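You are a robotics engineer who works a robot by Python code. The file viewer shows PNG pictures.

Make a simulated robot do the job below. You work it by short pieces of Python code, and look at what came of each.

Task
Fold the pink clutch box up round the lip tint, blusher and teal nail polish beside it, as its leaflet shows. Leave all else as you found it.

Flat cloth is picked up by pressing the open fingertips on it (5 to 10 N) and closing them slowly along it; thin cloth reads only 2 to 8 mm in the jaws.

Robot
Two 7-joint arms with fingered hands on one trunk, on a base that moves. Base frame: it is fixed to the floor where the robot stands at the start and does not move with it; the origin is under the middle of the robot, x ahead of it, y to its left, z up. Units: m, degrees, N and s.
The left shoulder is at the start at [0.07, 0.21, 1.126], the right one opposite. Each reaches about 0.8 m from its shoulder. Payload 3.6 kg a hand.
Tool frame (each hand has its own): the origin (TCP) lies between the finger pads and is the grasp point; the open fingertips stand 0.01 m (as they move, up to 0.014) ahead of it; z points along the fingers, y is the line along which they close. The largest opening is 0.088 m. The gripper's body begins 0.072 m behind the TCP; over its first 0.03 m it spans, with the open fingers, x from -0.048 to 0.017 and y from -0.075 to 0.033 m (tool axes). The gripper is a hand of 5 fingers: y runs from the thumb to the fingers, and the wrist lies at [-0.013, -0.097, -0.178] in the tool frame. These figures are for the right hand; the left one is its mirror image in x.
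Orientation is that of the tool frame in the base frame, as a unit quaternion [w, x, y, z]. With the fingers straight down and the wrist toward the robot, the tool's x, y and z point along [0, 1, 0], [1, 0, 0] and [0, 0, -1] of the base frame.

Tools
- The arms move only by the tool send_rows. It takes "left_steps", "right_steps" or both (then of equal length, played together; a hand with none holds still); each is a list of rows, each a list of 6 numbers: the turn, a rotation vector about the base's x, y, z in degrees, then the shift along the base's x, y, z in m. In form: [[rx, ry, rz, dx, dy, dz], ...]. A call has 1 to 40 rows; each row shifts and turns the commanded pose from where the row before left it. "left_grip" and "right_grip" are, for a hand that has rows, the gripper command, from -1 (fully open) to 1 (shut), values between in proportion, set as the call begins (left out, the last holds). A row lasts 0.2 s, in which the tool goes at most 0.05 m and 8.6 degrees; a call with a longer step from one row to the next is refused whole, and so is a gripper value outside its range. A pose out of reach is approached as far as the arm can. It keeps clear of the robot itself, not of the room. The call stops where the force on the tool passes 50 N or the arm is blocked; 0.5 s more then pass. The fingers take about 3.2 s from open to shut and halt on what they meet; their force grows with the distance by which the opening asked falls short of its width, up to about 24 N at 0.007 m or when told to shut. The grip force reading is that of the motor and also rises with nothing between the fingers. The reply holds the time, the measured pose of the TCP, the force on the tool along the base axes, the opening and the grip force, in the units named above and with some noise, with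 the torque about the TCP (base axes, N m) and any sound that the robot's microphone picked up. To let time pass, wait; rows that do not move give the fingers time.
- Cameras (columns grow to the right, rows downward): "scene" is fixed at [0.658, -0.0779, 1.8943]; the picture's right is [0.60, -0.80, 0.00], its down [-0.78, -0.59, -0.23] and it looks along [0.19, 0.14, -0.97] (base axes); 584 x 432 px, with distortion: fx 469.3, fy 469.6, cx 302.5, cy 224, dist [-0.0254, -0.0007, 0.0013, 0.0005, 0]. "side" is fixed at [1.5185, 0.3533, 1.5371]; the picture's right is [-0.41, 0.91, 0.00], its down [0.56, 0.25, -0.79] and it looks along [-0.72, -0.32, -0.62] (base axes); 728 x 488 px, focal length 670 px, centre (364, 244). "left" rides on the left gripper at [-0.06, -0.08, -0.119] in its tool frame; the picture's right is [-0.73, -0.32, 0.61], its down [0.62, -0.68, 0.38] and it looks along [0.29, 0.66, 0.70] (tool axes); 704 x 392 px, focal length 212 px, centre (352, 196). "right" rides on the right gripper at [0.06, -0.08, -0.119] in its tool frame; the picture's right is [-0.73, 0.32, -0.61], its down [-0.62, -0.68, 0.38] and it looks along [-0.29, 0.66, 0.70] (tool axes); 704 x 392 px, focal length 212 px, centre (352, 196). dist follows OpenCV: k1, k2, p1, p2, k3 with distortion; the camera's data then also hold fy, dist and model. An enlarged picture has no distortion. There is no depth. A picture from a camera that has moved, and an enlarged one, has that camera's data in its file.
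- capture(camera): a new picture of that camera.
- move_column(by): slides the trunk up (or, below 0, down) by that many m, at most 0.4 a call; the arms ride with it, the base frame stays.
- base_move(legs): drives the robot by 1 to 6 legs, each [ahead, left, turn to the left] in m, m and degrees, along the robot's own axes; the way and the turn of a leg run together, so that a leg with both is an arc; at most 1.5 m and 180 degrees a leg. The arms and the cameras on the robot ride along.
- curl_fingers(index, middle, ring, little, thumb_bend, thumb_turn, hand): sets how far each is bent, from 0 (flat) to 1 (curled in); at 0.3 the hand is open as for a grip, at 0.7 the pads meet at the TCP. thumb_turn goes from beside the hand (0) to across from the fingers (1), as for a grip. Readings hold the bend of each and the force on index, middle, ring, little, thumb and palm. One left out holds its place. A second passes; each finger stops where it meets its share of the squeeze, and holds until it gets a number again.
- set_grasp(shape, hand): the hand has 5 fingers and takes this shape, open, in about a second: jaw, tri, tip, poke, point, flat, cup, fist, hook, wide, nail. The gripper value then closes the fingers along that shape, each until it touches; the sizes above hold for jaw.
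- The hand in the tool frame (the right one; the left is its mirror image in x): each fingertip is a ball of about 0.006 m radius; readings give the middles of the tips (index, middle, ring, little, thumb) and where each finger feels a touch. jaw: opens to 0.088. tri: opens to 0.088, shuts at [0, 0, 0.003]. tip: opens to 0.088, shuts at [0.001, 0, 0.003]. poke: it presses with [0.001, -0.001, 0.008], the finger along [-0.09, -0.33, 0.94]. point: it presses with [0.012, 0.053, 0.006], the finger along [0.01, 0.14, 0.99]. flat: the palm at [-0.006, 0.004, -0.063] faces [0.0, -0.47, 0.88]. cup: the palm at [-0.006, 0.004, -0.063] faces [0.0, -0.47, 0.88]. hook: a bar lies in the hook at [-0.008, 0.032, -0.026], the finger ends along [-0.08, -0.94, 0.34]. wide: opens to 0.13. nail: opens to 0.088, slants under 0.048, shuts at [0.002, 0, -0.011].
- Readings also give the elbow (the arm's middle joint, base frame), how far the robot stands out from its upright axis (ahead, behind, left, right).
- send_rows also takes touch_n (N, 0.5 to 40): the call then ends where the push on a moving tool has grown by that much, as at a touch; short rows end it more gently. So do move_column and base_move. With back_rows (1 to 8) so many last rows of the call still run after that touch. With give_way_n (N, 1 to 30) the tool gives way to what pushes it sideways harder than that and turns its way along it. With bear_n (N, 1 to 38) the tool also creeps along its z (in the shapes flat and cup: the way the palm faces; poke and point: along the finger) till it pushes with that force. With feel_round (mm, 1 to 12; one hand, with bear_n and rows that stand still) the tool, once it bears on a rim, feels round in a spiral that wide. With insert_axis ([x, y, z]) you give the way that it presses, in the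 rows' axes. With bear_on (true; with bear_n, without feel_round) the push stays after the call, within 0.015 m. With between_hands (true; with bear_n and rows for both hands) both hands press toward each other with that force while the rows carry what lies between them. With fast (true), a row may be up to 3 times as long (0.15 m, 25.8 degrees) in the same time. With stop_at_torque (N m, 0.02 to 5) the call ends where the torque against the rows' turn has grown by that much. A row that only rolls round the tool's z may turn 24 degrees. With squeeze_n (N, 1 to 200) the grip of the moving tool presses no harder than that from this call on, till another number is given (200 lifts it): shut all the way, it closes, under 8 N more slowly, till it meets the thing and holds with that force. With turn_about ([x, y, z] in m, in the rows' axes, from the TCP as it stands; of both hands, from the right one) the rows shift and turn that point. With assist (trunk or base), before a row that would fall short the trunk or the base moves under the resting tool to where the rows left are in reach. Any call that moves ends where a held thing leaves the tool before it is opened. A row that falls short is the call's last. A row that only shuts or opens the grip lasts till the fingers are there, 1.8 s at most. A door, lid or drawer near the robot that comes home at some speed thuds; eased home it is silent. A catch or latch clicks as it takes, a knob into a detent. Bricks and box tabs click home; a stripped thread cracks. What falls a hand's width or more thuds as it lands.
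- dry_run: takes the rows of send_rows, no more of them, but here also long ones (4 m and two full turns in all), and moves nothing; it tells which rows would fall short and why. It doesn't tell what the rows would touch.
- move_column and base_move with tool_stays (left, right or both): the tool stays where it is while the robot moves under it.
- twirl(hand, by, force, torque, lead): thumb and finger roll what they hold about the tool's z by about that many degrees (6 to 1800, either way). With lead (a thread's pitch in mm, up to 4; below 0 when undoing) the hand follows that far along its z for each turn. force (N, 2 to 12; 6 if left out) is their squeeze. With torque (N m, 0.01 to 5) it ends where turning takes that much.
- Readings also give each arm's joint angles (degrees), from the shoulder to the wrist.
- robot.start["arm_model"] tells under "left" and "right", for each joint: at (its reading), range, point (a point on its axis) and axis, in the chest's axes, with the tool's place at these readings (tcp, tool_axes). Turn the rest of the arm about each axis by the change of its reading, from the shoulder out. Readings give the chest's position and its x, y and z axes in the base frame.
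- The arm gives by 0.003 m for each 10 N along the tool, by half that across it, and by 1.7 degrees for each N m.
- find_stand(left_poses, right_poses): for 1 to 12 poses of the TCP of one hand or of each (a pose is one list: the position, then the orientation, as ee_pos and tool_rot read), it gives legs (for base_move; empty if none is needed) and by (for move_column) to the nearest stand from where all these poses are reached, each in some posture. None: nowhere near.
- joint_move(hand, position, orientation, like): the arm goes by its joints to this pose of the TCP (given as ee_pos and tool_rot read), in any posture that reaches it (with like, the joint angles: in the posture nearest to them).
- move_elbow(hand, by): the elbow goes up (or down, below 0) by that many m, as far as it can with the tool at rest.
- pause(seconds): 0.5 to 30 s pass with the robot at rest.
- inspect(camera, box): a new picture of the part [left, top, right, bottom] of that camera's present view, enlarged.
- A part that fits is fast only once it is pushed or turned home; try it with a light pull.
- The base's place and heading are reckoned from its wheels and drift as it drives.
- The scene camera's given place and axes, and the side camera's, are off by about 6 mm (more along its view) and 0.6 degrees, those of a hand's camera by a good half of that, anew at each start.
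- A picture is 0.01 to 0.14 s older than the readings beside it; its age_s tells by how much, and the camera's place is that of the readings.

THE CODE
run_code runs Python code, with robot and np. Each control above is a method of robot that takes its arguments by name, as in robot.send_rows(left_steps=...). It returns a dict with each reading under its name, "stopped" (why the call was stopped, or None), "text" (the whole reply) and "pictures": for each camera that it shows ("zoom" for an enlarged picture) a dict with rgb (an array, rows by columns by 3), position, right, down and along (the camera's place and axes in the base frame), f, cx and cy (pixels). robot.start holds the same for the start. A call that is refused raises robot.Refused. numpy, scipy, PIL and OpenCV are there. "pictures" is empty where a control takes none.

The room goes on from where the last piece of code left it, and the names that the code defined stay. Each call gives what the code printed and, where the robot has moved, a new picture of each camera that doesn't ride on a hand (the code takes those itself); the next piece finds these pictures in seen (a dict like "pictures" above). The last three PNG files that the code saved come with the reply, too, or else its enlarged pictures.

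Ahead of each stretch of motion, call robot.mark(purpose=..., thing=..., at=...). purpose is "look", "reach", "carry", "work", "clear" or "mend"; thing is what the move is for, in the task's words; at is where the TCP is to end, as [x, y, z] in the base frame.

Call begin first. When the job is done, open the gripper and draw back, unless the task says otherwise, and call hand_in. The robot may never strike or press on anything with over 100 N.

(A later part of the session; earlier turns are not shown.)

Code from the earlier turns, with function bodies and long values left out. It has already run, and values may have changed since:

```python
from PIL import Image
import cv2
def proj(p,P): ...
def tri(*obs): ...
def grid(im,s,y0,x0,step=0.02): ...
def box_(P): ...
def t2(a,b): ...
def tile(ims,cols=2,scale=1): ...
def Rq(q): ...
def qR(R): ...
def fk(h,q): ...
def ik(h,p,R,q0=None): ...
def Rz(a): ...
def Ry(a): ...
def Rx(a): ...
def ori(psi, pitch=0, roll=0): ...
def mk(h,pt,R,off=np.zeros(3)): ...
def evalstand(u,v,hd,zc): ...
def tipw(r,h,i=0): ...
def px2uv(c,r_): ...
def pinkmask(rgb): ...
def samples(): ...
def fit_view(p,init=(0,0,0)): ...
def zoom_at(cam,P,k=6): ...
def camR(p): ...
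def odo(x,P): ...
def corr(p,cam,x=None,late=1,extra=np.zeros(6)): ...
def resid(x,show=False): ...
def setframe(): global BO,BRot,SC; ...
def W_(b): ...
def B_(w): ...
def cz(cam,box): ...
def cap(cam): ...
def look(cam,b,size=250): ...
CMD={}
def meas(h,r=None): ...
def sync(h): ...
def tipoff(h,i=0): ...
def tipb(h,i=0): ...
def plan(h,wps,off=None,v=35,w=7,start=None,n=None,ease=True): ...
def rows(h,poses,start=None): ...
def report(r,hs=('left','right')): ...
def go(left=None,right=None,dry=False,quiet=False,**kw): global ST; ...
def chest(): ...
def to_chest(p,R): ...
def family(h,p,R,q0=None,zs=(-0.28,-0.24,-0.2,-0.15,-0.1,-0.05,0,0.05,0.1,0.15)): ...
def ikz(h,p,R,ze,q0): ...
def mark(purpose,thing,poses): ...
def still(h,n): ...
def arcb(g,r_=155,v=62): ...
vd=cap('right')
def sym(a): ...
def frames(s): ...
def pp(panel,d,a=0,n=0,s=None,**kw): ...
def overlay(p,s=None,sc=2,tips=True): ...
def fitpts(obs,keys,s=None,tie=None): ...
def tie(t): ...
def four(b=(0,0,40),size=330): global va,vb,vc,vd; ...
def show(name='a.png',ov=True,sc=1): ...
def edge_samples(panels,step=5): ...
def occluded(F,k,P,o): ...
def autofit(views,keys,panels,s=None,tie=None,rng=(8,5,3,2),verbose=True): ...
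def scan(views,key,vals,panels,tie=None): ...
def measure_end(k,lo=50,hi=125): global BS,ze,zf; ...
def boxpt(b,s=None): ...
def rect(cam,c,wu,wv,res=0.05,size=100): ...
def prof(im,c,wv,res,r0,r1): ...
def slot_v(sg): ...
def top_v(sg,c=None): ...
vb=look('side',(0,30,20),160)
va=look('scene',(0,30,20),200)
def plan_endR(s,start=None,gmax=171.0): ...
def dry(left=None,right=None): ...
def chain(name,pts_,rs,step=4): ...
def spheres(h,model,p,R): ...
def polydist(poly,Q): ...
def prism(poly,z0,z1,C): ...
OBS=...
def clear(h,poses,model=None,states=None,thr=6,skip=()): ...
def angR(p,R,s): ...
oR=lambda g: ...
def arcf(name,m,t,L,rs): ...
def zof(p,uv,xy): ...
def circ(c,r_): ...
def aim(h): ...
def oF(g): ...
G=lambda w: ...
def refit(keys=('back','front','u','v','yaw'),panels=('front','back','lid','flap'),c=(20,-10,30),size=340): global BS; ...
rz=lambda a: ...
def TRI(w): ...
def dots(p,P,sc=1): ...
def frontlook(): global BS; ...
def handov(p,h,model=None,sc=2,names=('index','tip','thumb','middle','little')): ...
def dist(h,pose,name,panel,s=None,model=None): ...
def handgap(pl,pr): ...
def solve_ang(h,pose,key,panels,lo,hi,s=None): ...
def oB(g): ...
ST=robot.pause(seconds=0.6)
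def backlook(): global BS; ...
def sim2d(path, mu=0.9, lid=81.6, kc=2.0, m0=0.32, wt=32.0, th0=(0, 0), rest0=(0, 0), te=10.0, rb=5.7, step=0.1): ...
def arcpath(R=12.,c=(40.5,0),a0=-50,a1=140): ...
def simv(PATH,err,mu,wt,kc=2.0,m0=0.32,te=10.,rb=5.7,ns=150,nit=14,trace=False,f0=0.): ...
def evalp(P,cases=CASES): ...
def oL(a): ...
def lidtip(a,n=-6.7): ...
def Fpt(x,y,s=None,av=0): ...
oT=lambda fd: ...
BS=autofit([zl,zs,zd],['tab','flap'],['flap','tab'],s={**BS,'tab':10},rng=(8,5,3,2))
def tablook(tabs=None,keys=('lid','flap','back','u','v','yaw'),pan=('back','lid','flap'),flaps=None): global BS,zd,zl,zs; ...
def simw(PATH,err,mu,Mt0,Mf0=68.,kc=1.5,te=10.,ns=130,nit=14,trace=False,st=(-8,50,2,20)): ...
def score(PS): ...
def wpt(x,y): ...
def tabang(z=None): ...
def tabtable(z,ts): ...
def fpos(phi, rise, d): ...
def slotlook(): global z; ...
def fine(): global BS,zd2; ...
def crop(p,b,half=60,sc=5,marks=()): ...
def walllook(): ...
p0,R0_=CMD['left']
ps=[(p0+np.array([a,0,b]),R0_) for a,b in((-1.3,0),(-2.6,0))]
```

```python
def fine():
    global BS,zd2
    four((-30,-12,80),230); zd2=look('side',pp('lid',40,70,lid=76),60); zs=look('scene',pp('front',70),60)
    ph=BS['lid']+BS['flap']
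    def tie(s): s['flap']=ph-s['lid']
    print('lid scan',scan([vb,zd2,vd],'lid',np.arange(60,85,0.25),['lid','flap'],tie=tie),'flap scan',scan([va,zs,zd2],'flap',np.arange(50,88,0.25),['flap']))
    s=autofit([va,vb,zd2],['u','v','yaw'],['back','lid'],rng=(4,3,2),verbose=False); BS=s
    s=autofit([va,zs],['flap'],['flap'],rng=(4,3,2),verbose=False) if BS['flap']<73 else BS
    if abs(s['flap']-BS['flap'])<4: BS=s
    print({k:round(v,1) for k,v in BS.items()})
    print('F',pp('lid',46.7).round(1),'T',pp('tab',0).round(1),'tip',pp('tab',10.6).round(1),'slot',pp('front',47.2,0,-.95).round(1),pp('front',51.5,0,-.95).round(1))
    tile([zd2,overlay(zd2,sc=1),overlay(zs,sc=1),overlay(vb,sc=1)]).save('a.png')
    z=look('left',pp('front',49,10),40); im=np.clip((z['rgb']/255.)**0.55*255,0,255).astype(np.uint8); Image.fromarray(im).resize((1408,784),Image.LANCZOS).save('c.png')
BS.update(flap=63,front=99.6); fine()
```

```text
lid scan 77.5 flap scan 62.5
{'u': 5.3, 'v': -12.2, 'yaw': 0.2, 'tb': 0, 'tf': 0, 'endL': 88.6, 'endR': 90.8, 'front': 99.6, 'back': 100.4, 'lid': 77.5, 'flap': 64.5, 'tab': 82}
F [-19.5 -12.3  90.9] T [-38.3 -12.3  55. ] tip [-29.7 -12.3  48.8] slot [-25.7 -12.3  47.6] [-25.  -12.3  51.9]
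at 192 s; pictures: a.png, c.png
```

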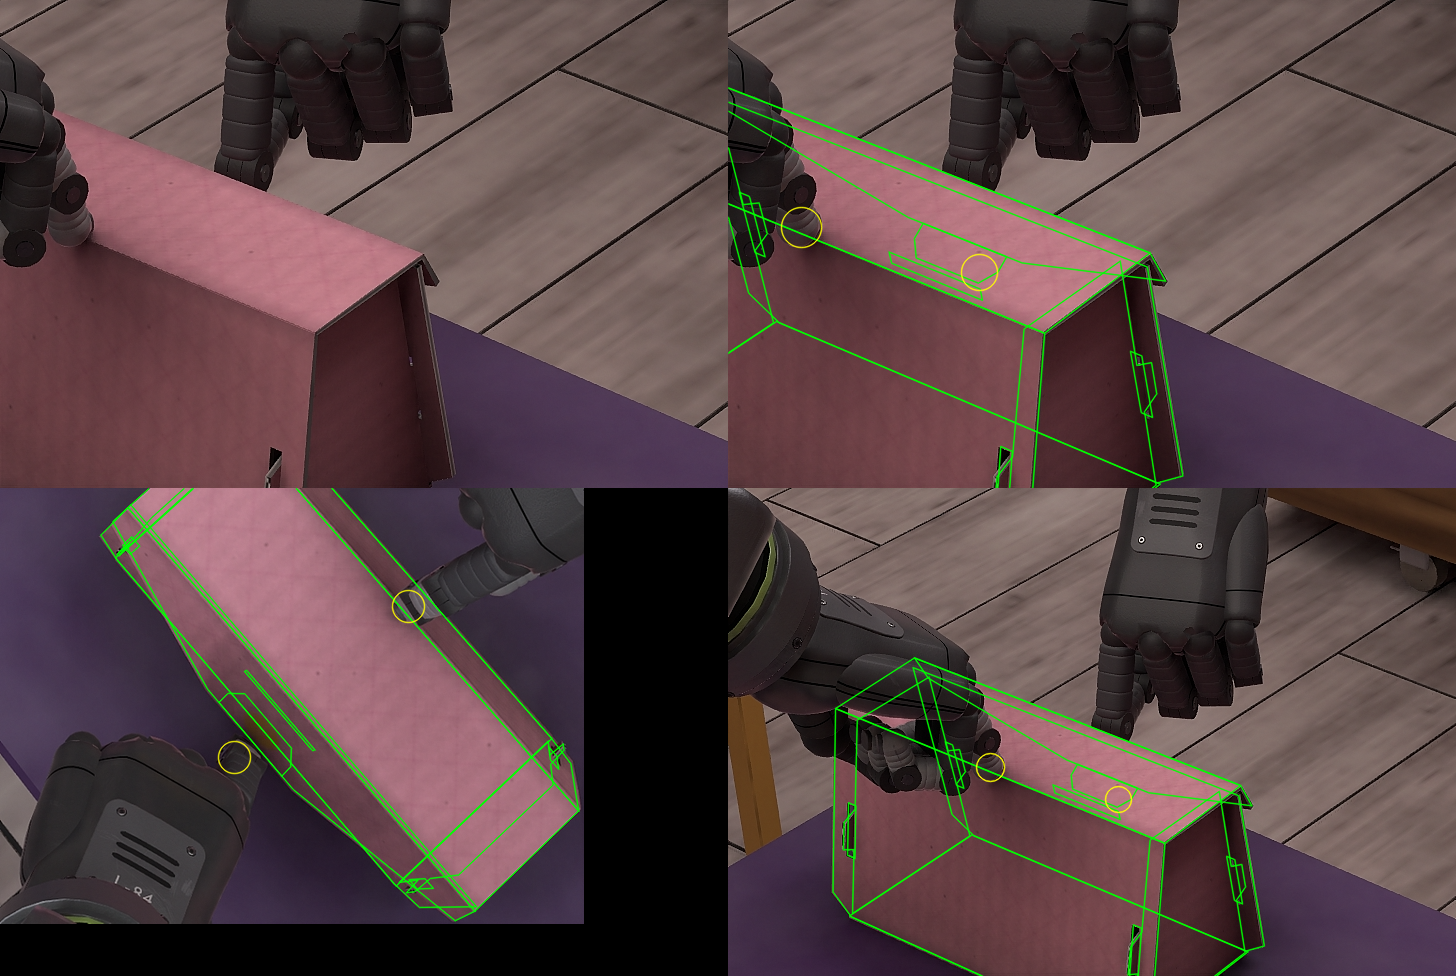

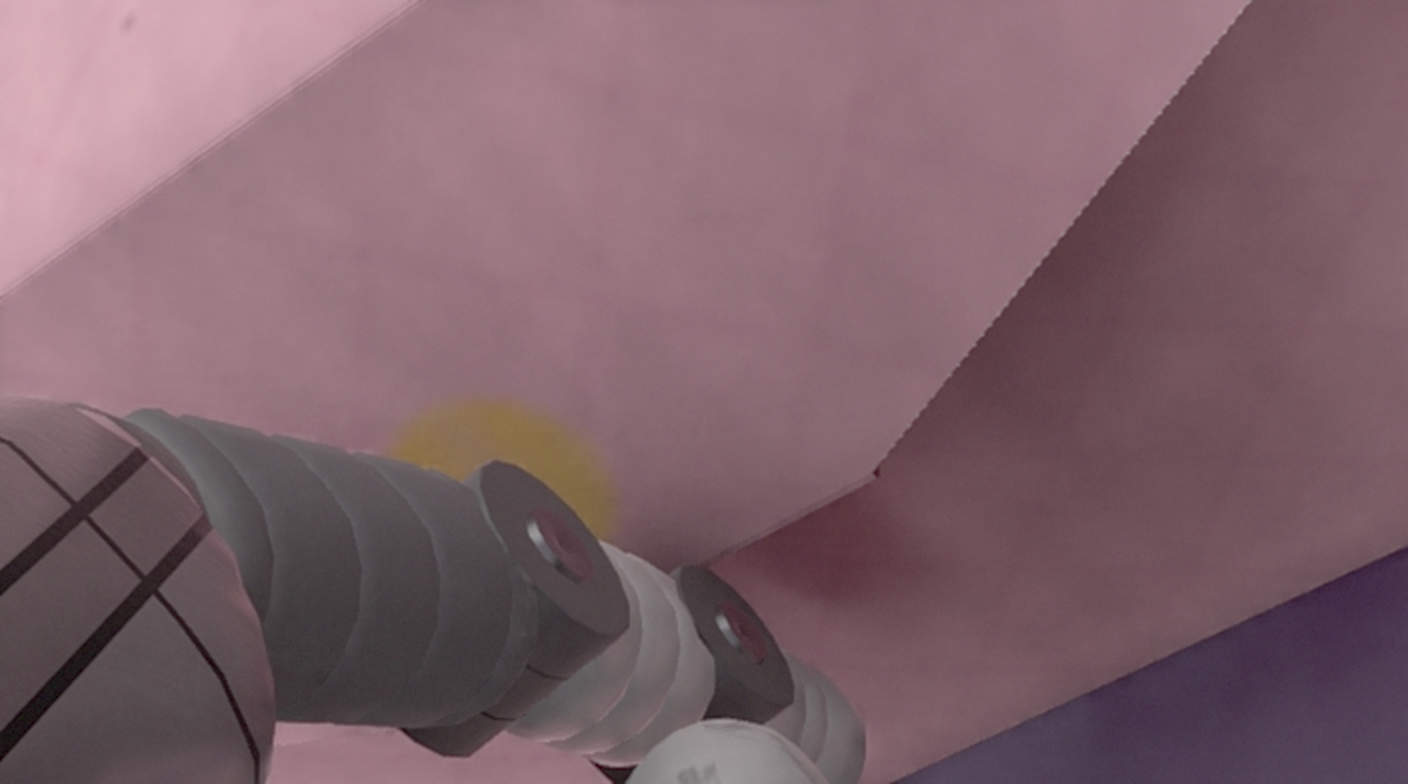

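```python
p0,R0_=CMD['left']
ps=[(p0+np.array([a,0,b]),R0_) for a,b in((1.3,0),(3.0,-0.1),(4.7,-0.2),(6.3,-0.6),(7.8,-1.2))]
mark('work','tab of the flap',ps)
r=go(left=ps,touch_n=4.5); print(ST['left_fingertips'][0],ST['left_bend'])
BS.update(flap=73); fine()
```

```text
stopped: stopped in row 5 (left hand): the force on the tool changed by as much as was asked; the commanded pose now lies on the row's line, as far along as the tool got | time: 193.5 | left_touch: [[-0.0132, 0.0548, -0.0157], -, -, -, -] | right_still pressing with: 8 | right_touch: [[0.0143, 0.0572, 0.0035], -, -, -, -]
  left tcp [-95.2 -21.   51.7] tip [-45.4 -14.   39.6] err [-3.3  2.1 -1.1] 0.2deg F [-4.78 -0.11  0.9 ] ff [5.5, 0.0, 0.1, 0.1, 0.1, 0.0] w 0.0806 q [ 57  53 -74 119  66 -67  -1] elb [-407. -166.  259.]
  right tcp [ 83.1 -14.5  93.3] tip [ 28.6 -12.7  94.6] err [-0.4  1.5  0.4] 0.4deg F [ 4.03 -0.66  9.  ] ff [9.8, 0.0, 0.0, 0.1, 0.0, 0.0] w 0.0 q [ 118   22 -146  110  -10    9  106] elb [ 347. -151.  483.]
[-0.0108, 0.0506, -0.0004] [0.31, 1.0, 1.0, 1.0, 1.0, 0.87]
lid scan 76.0 flap scan 69.75
{'u': 5.4, 'v': -12.2, 'yaw': 0.2, 'tb': 0, 'tf': 0, 'endL': 88.6, 'endR': 90.8, 'front': 99.6, 'back': 100.4, 'lid': 76.0, 'flap': 71.7, 'tab': 82}
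F [-19.4 -12.3  92.1] T [-34.5 -12.4  54.5] tip [-25.4 -12.4  49.2] slot [-25.7 -12.4  47.6] [-25.  -12.4  51.9]
at 194 s; pictures: scene, side, a.png, c.png
```

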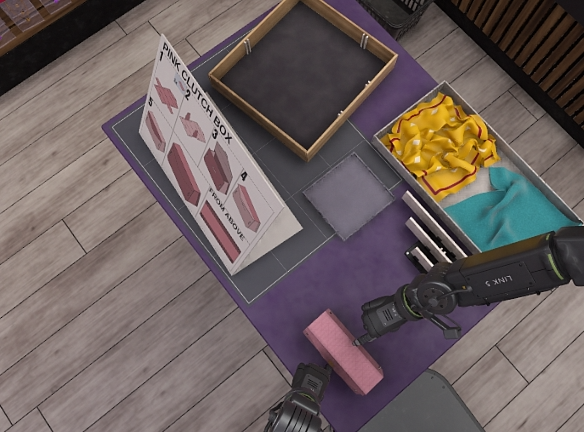

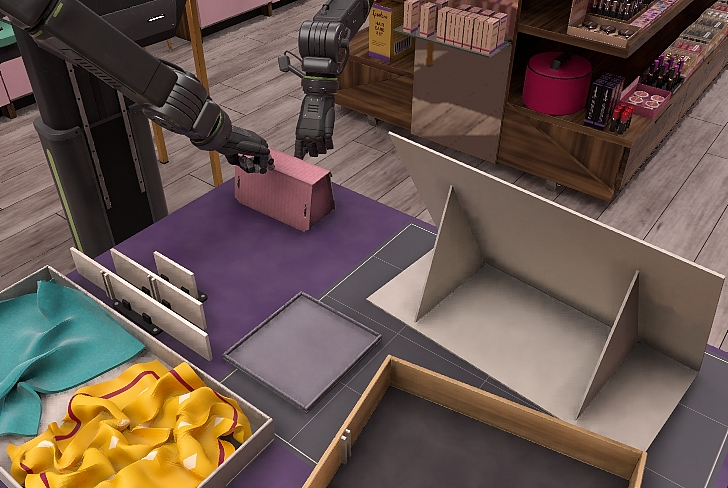

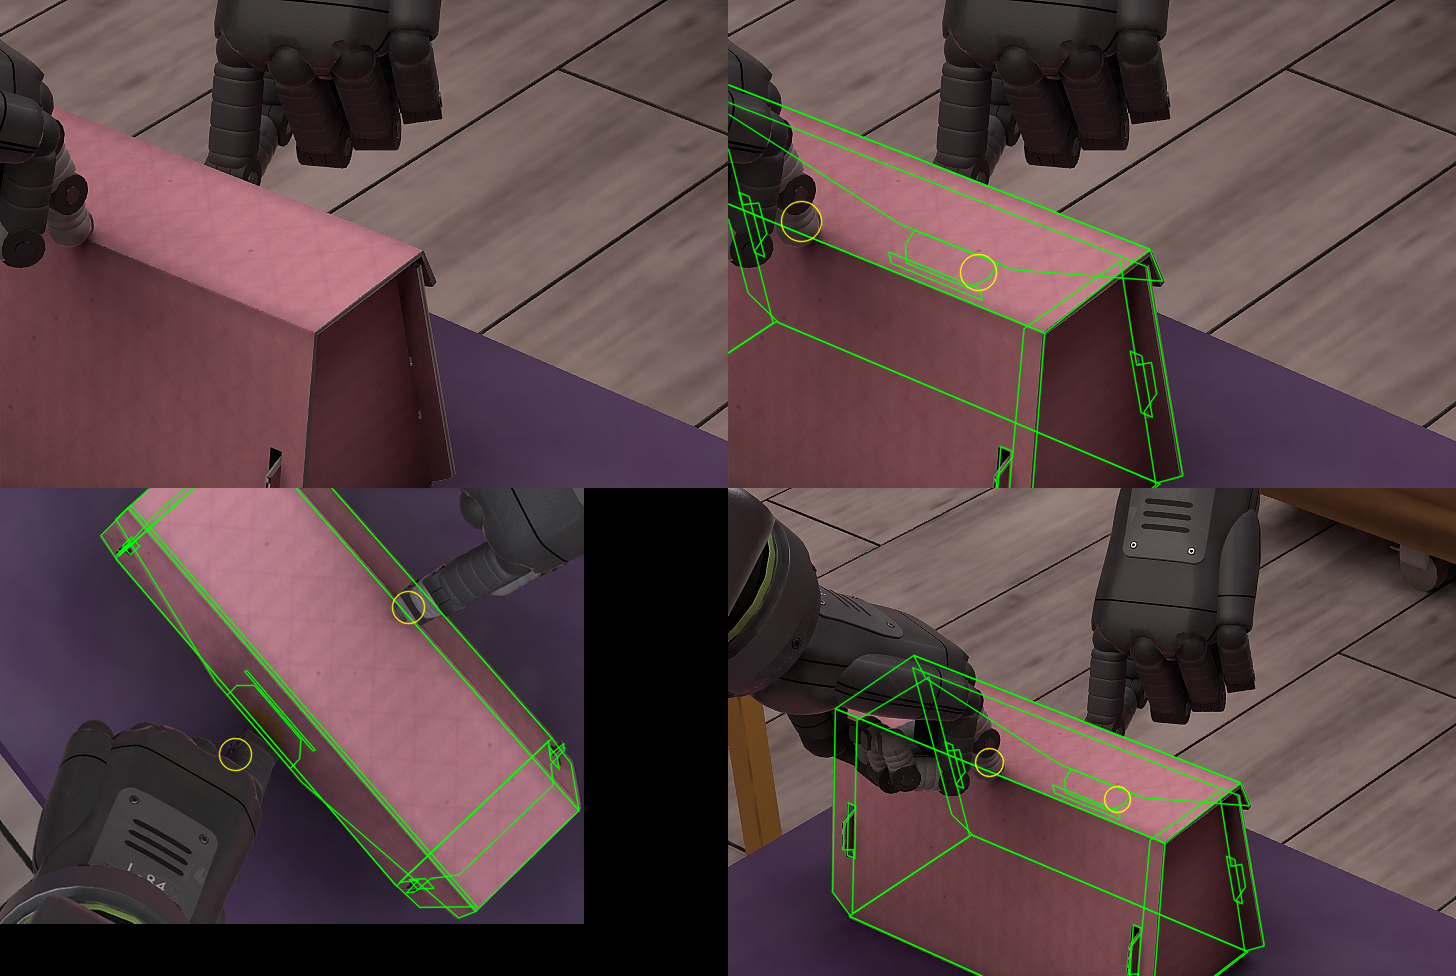

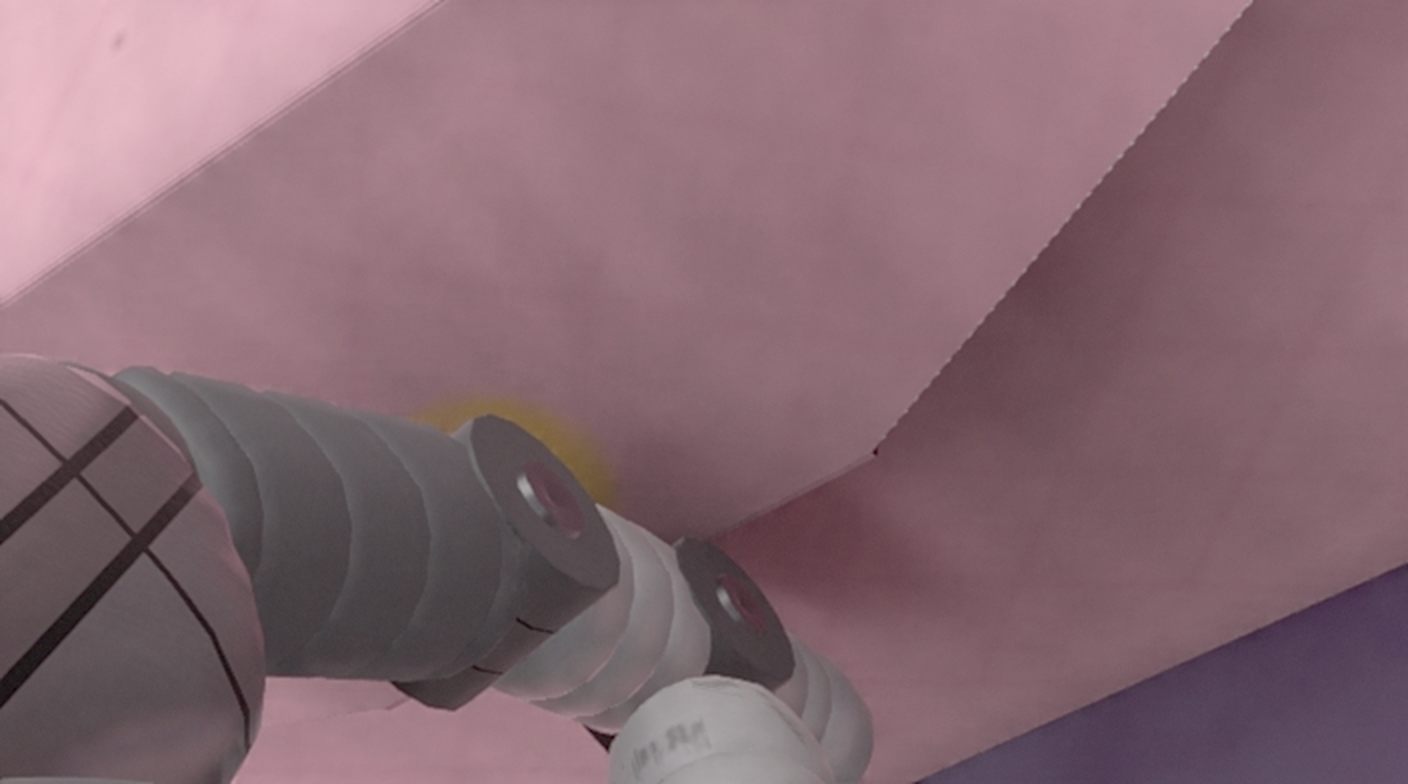

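```python
print({k:(np.round(v[0],1).tolist() if len(v[0])<6 else (np.min(v[0],0).round(1),np.max(v[0],0).round(1)),v[1],v[2]) for k,v in OBS.items() if k in('lip','nail','blush','polish','blusher')},OBS.keys())
z=look('left',pp('front',47.2,17.4),20); print('cam',B_(z['position']))
mk=[(pp('front',47.2,17.4,-.95),(0,255,0)),(pp('flap',40.5,-21.8,-.95),(255,255,0)),(pp('flap',40.5,-21.8,.95),(0,255,255))]
z1=look('side',pp('front',70,-85),50)
mk1=[(pp('front',87.3,-84.85,n),(0,255,0)) for n in(-.95,.95)]+[(pp('flap',d,84.85,n),(255,255,0)) for n in(-.95,.95) for d in(0,14.2)]
z2=look('scene',pp('tab',0),50)
mk2=[(pp('flap',40.5,a,-.95),(255,255,0)) for a in(-21.8,21.8)]+[(pp('flap',0,a,-.95),(0,255,255)) for a in(-21.8,21.8)]
A=crop(z,pp('front',47.2,17.4),30,8,mk);B2=crop(z1,pp('front',82,-85),30,8,mk1);C2=crop(z2,pp('tab',0),80,3,mk2)
Image.fromarray(np.hstack([A,B2,C2])).save('a.png')
for nm,p,q,sc in(('L',z,pp('flap',40.5,-21.8,-.95),8),('side',z1,pp('flap',0,84.85),8),('scene',z2,pp('tab',0),3)):
    print(nm,[((proj(p,W_(q+e))-proj(p,W_(q)))*sc).round(1).tolist() for e in np.eye(3)])
```

```text
{'lip': ([[-12.3, -47.5], [15.7, -47.5], [15.7, -19.5], [-12.3, -19.5]], 0, 67)} dict_keys(['table', 'rack', 'bin', 'rimR', 'rimB', 'frame', 'blu', 'lip', 'cap', 'bottle'])
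cam [-120.4638 -101.3459  181.6244]
L [[-11.4, -53.5], [-50.6, 26.6], [-34.8, -21.9]]
side [[-17.9, 12.6], [23.1, 9.1], [-0.8, -24.9]]
scene [[6.6, -6.1], [-5.9, -7.0], [0.5, 0.5]]
at 194 s; pictures: a.png
```

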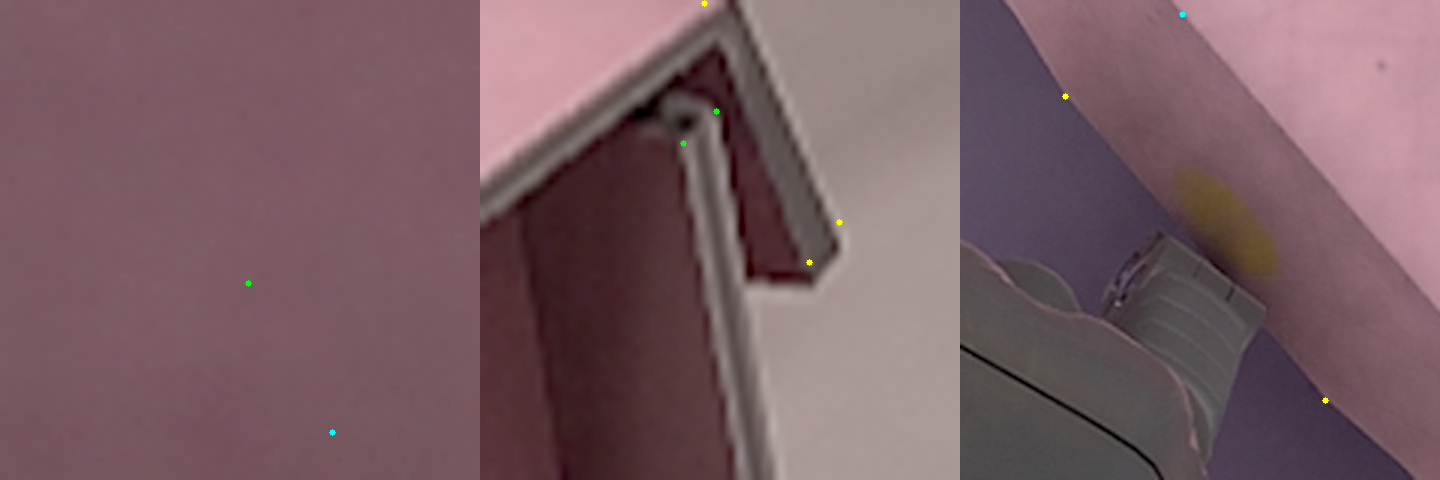

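```python
im=np.clip((z['rgb']/255.)**0.6*255,0,255).astype(np.uint8); im=np.ascontiguousarray(cv2.resize(im,None,fx=2,fy=2,interpolation=cv2.INTER_CUBIC))
for q,col in mk:
    uv=proj(z,W_(q))*2; cv2.circle(im,(int(uv[0]),int(uv[1])),2,col,-1); print(uv.round(1))
Image.fromarray(cv2.resize(im[300:600,600:1140],None,fx=2.6,fy=2.6,interpolation=cv2.INTER_CUBIC)).save('a.png')
z3=look('left',pp('front',47.2,17.4),160); Image.fromarray(overlay(z3,sc=2)).save('b.png')
```

```text
[706.  398.8]
[726.2 455.7]
[727.2 436.2]
at 194 s; pictures: a.png, b.png
```

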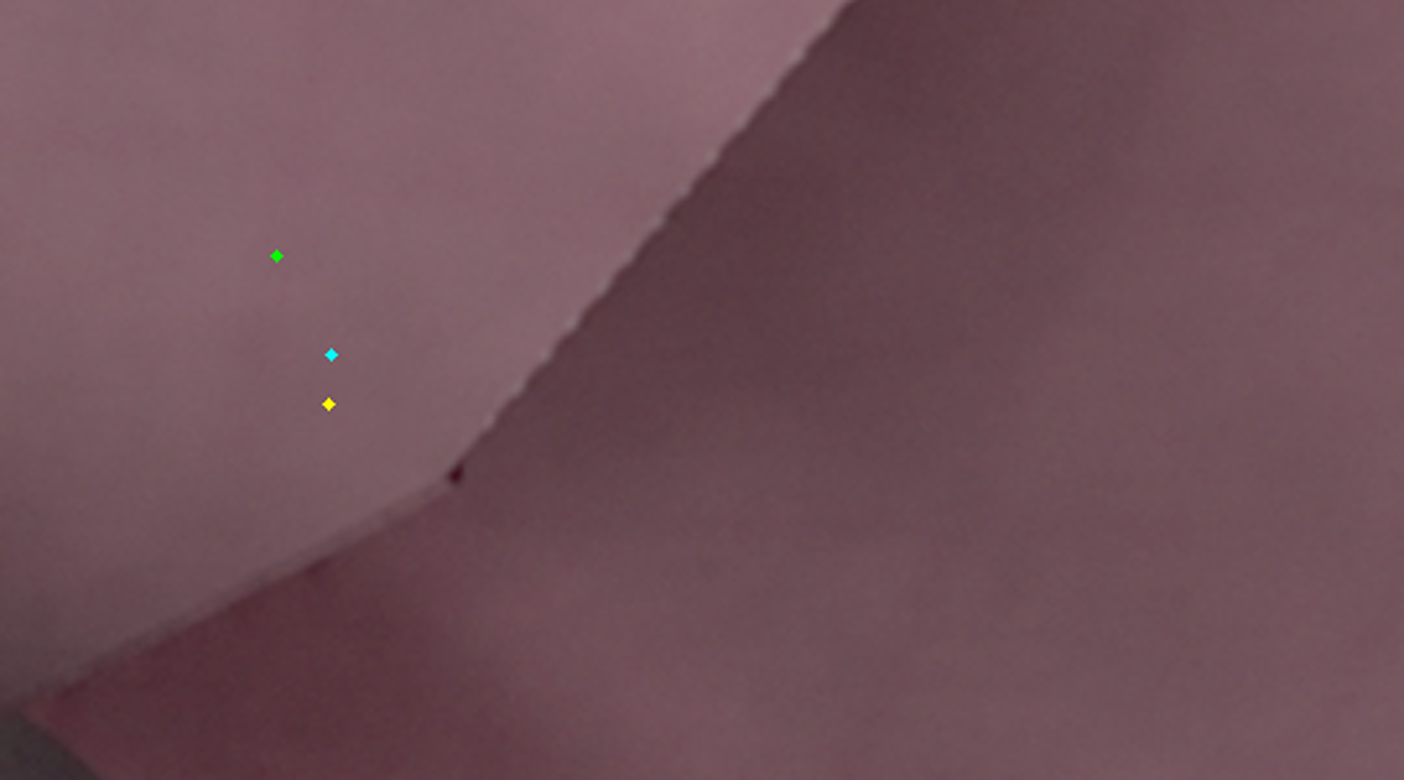

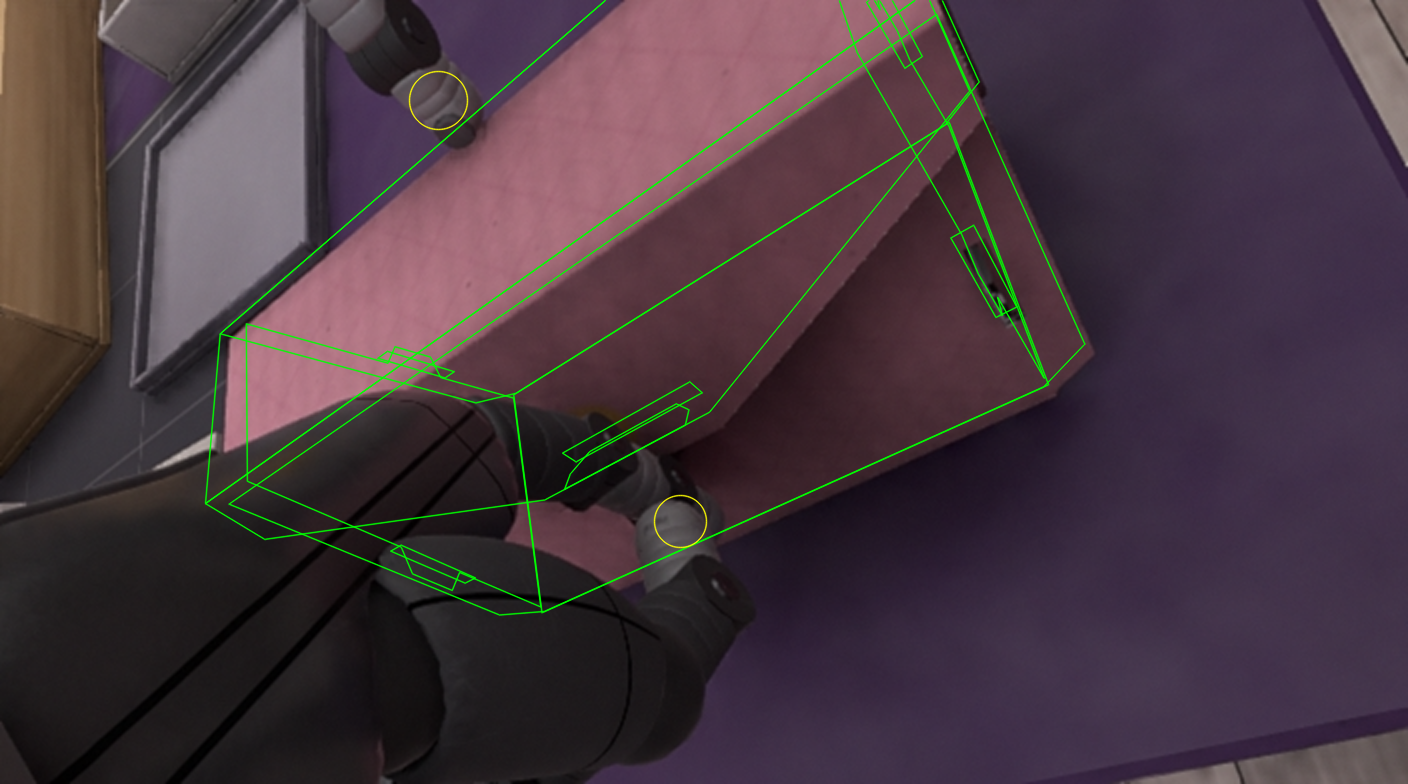

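```python
def corner(name='b.png'):
    global Z1
    z1=look('side',np.array([-20.,72.5,70]),50); z2=look('scene',np.array([-34.,-12.4,55]),50)
    mk1=[(pp('front',87.3,-84.85,n),(0,255,0)) for n in(-.95,.95)]+[(pp('flap',d,84.85,n),(255,255,0)) for n in(-.95,.95) for d in(14.2,)]
    mk2=[(pp('flap',40.5,a,-.95),(255,255,0)) for a in(-21.8,21.8)]
    im=np.vstack([crop(z1,np.array([-19.,72.5,85]),30,8,mk1),crop(z2,np.array([-34.,-12.4,55]),80,3,mk2)]); HIST.append(im)
    Image.fromarray(np.hstack(HIST[-3:])).save(name)
HIST=[]; corner()
p0,R0_=CMD['left']
ps=[(p0+np.array([a,0,b]),R0_) for a,b in((-1.8,0),(-3.8,0.3),(-5,1.2),(-5,2.0))]
mark('work','tab of the flap',ps)
r=go(left=ps); print(ST['left_fingertips'][0],ST['left_bend'])
fine(); corner()
```

```text
stopped: None | time: 195.1 | left_touch: [[-0.0144, 0.0564, -0.0181], -, -, -, -] | right_still pressing with: 8 | right_touch: [[0.0132, 0.0575, 0.0038], -, -, -, -]
  left tcp [-98.2 -21.3  52.9] tip [-42.7 -13.8  41.2] err [ 2.  -0.2 -0.8] 0.3deg F [-2.24 -1.   -0.4 ] ff [1.5, 0.1, 0.1, 0.0, 0.0, 0.0] w 0.0 q [ 57  54 -74 120  67 -66  -2] elb [-409. -168.  263.]
  right tcp [ 83.5 -14.4  93.3] tip [ 29.1 -12.6  94.6] err [0.1 1.6 0.4] 0.4deg F [ 3.39 -0.08  7.8 ] ff [8.6, 0.0, 0.0, 0.0, 0.1, 0.0] w 0.0 q [ 118   22 -146  110  -10    9  106] elb [ 349. -149.  483.]
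[-0.0121, 0.0559, -0.0021] [0.26, 1.0, 1.0, 1.0, 1.0, 0.87]
lid scan 76.5 flap scan 63.75
{'u': 5.3, 'v': -12.2, 'yaw': 0.3, 'tb': 0, 'tf': 0, 'endL': 88.6, 'endR': 90.8, 'front': 99.6, 'back': 100.4, 'lid': 76.5, 'flap': 65.2, 'tab': 82}
F [-19.5 -12.3  91.7] T [-38.4 -12.4  55.9] tip [-29.8 -12.3  49.7] slot [-25.7 -12.3  47.6] [-25.  -12.3  51.9]
at 196 s; pictures: scene, side, a.png, c.png, b.png
```

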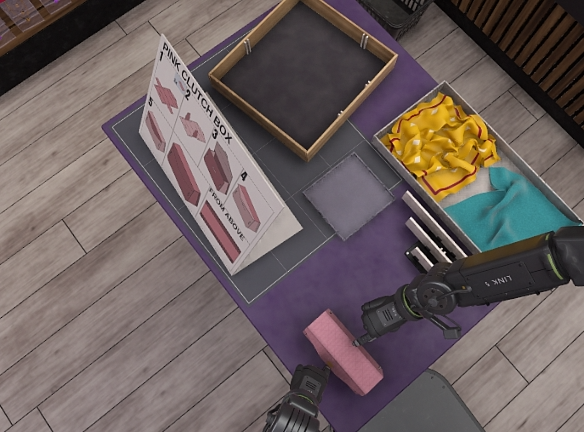

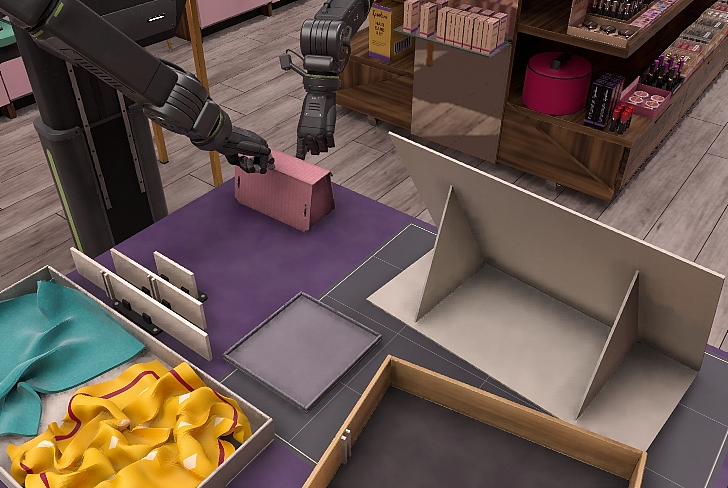

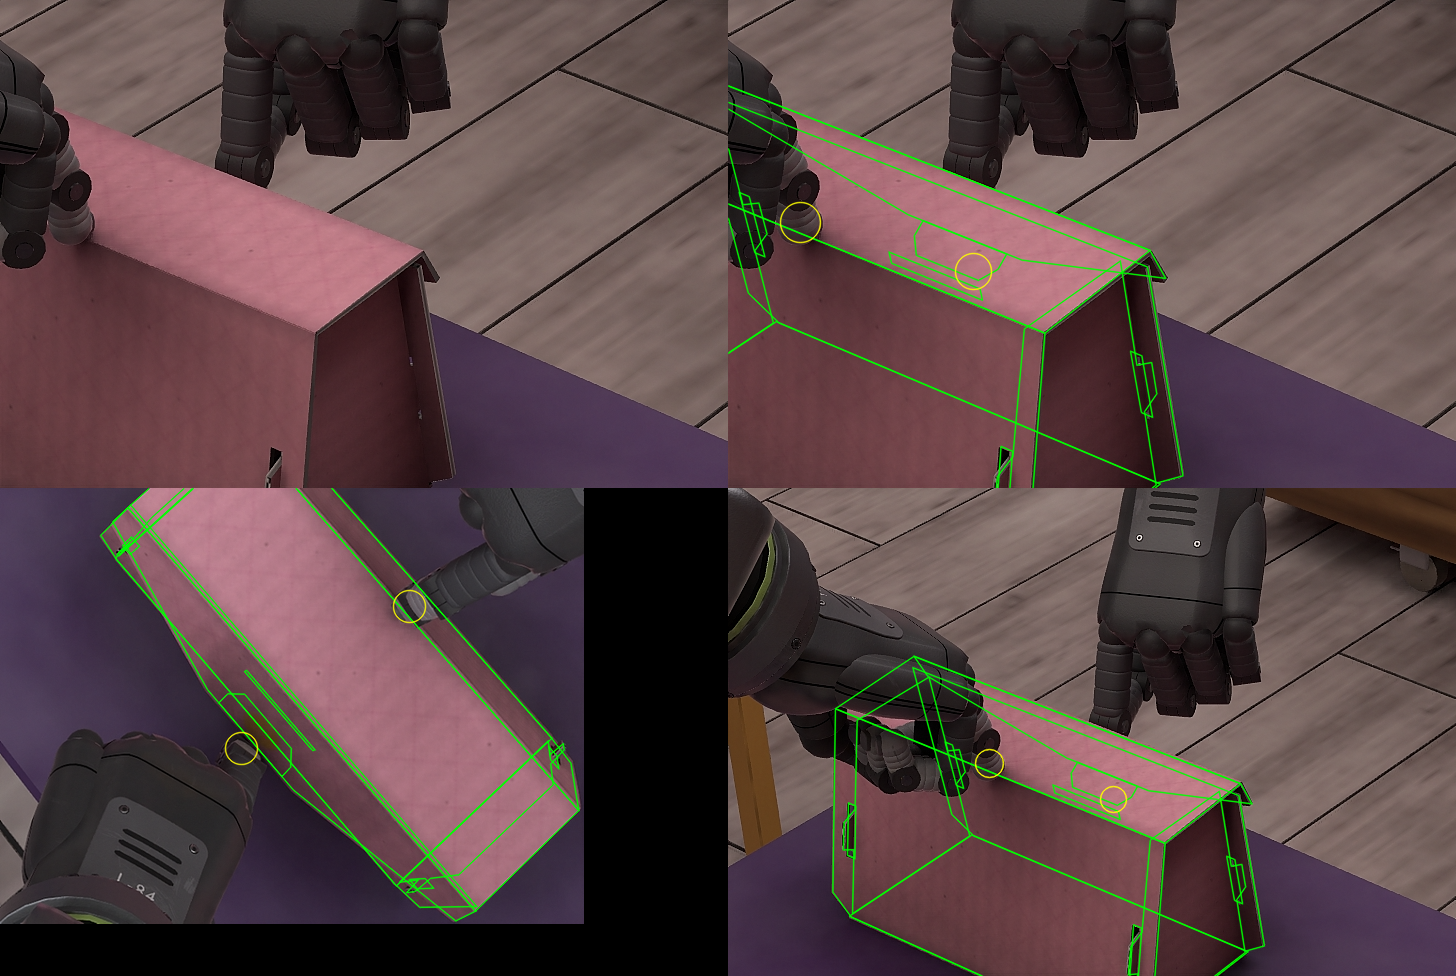

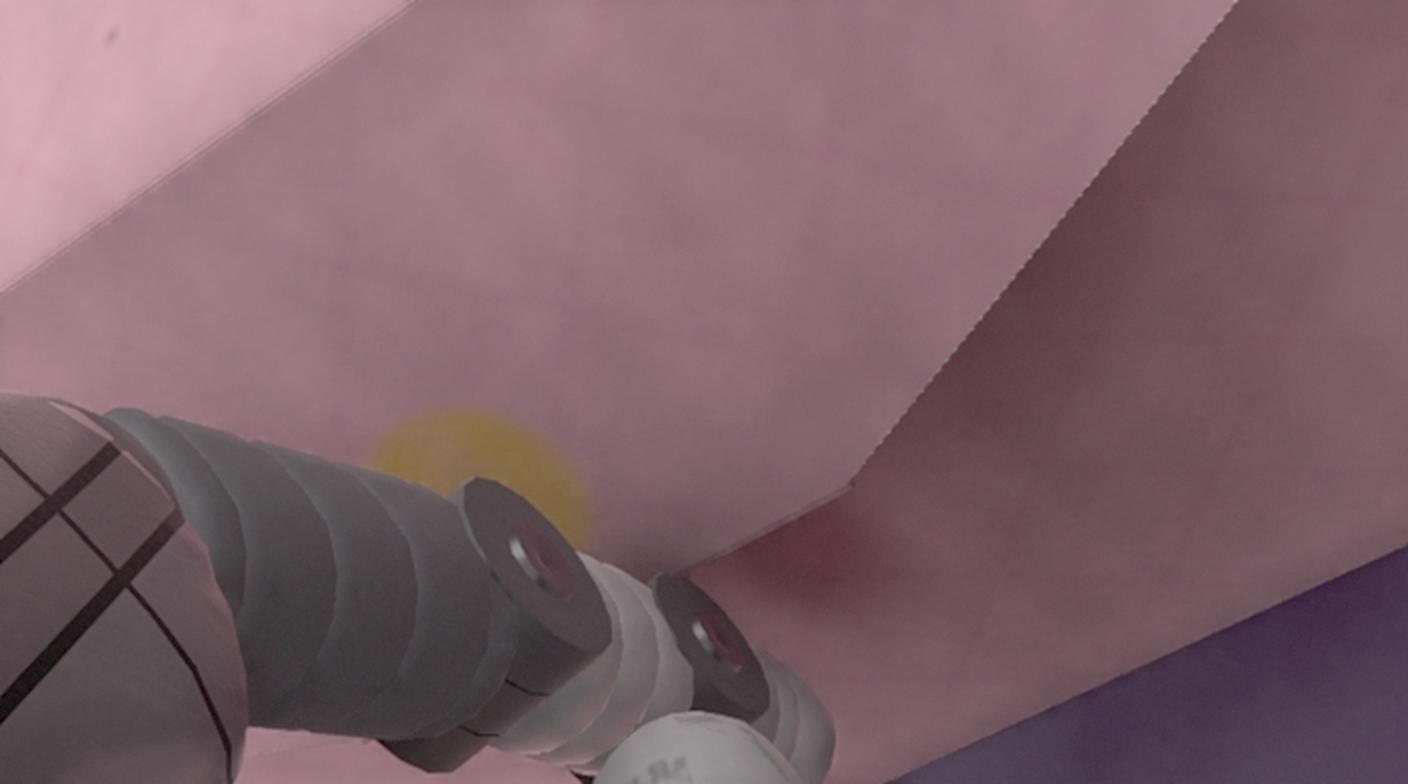

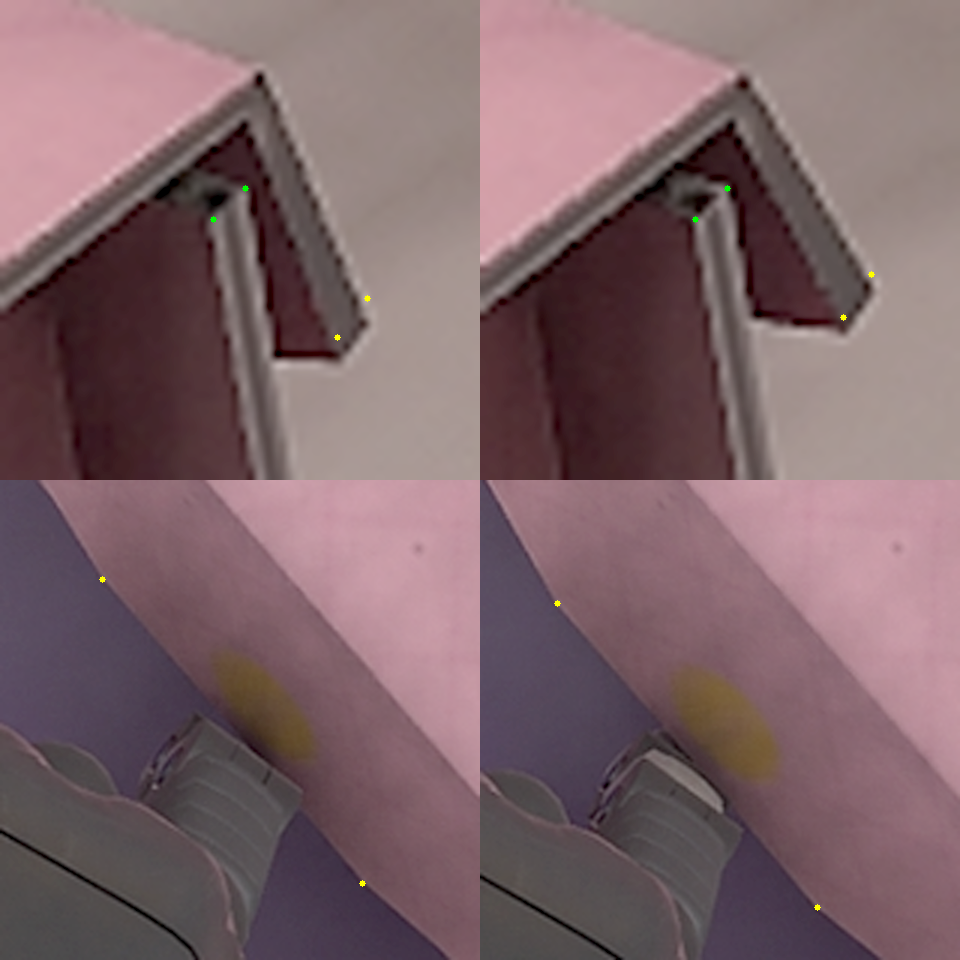

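```python
p0,R0_=CMD['left']
ps=[(p0+np.array([a,0,b]),R0_) for a,b in((1.3,0.3),(3.0,0.4),(4.7,0.4),(6.3,0.2),(7.6,-0.3))]
mark('work','tab of the flap',ps)
r=go(left=ps,touch_n=4.5); print(ST['left_fingertips'][0],ST['left_bend'])
BS.update(flap=73); fine(); corner()
```

```text
stopped: None | time: 197.3 | left_touch: [[-0.0134, 0.0546, -0.0177], -, -, -, -] | right_still pressing with: 8 | right_touch: [[0.0146, 0.0569, 0.0041], -, -, -, -]
  left tcp [-91.2 -21.9  54.2] tip [-39.6 -15.1  42.1] err [ 1.4 -0.9  0.8] 0.2deg F [-2.96  1.4  -0.7 ] ff [2.9, 0.0, 0.0, 0.1, 0.0, 0.0] w 0.0805 q [ 57  53 -74 119  66 -67  -1] elb [-404. -163.  258.]
  right tcp [ 83.5 -14.5  93.5] tip [ 29.  -11.9  93.2] err [-0.   1.5  0.6] 0.4deg F [ 3.78 -0.92  8.5 ] ff [9.8, 0.0, 0.1, 0.0, 0.0, 0.0] w 0.0 q [ 118   22 -146  110  -10    9  106] elb [ 349. -149.  483.]
[-0.0115, 0.0522, -0.0009] [0.3, 1.0, 1.0, 1.0, 1.0, 0.87]
lid scan 73.5 flap scan 74.5
{'u': 5.4, 'v': -12.1, 'yaw': 0.3, 'tb': 0, 'tf': 0, 'endL': 88.6, 'endR': 90.8, 'front': 99.6, 'back': 100.4, 'lid': 73.5, 'flap': 74.5, 'tab': 82}
F [-19.3 -12.2  94.1] T [-34.2 -12.3  56.5] tip [-25.  -12.3  51.2] slot [-25.7 -12.3  47.6] [-25.  -12.3  51.9]
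at 197 s; pictures: scene, side, a.png, c.png, b.png
```

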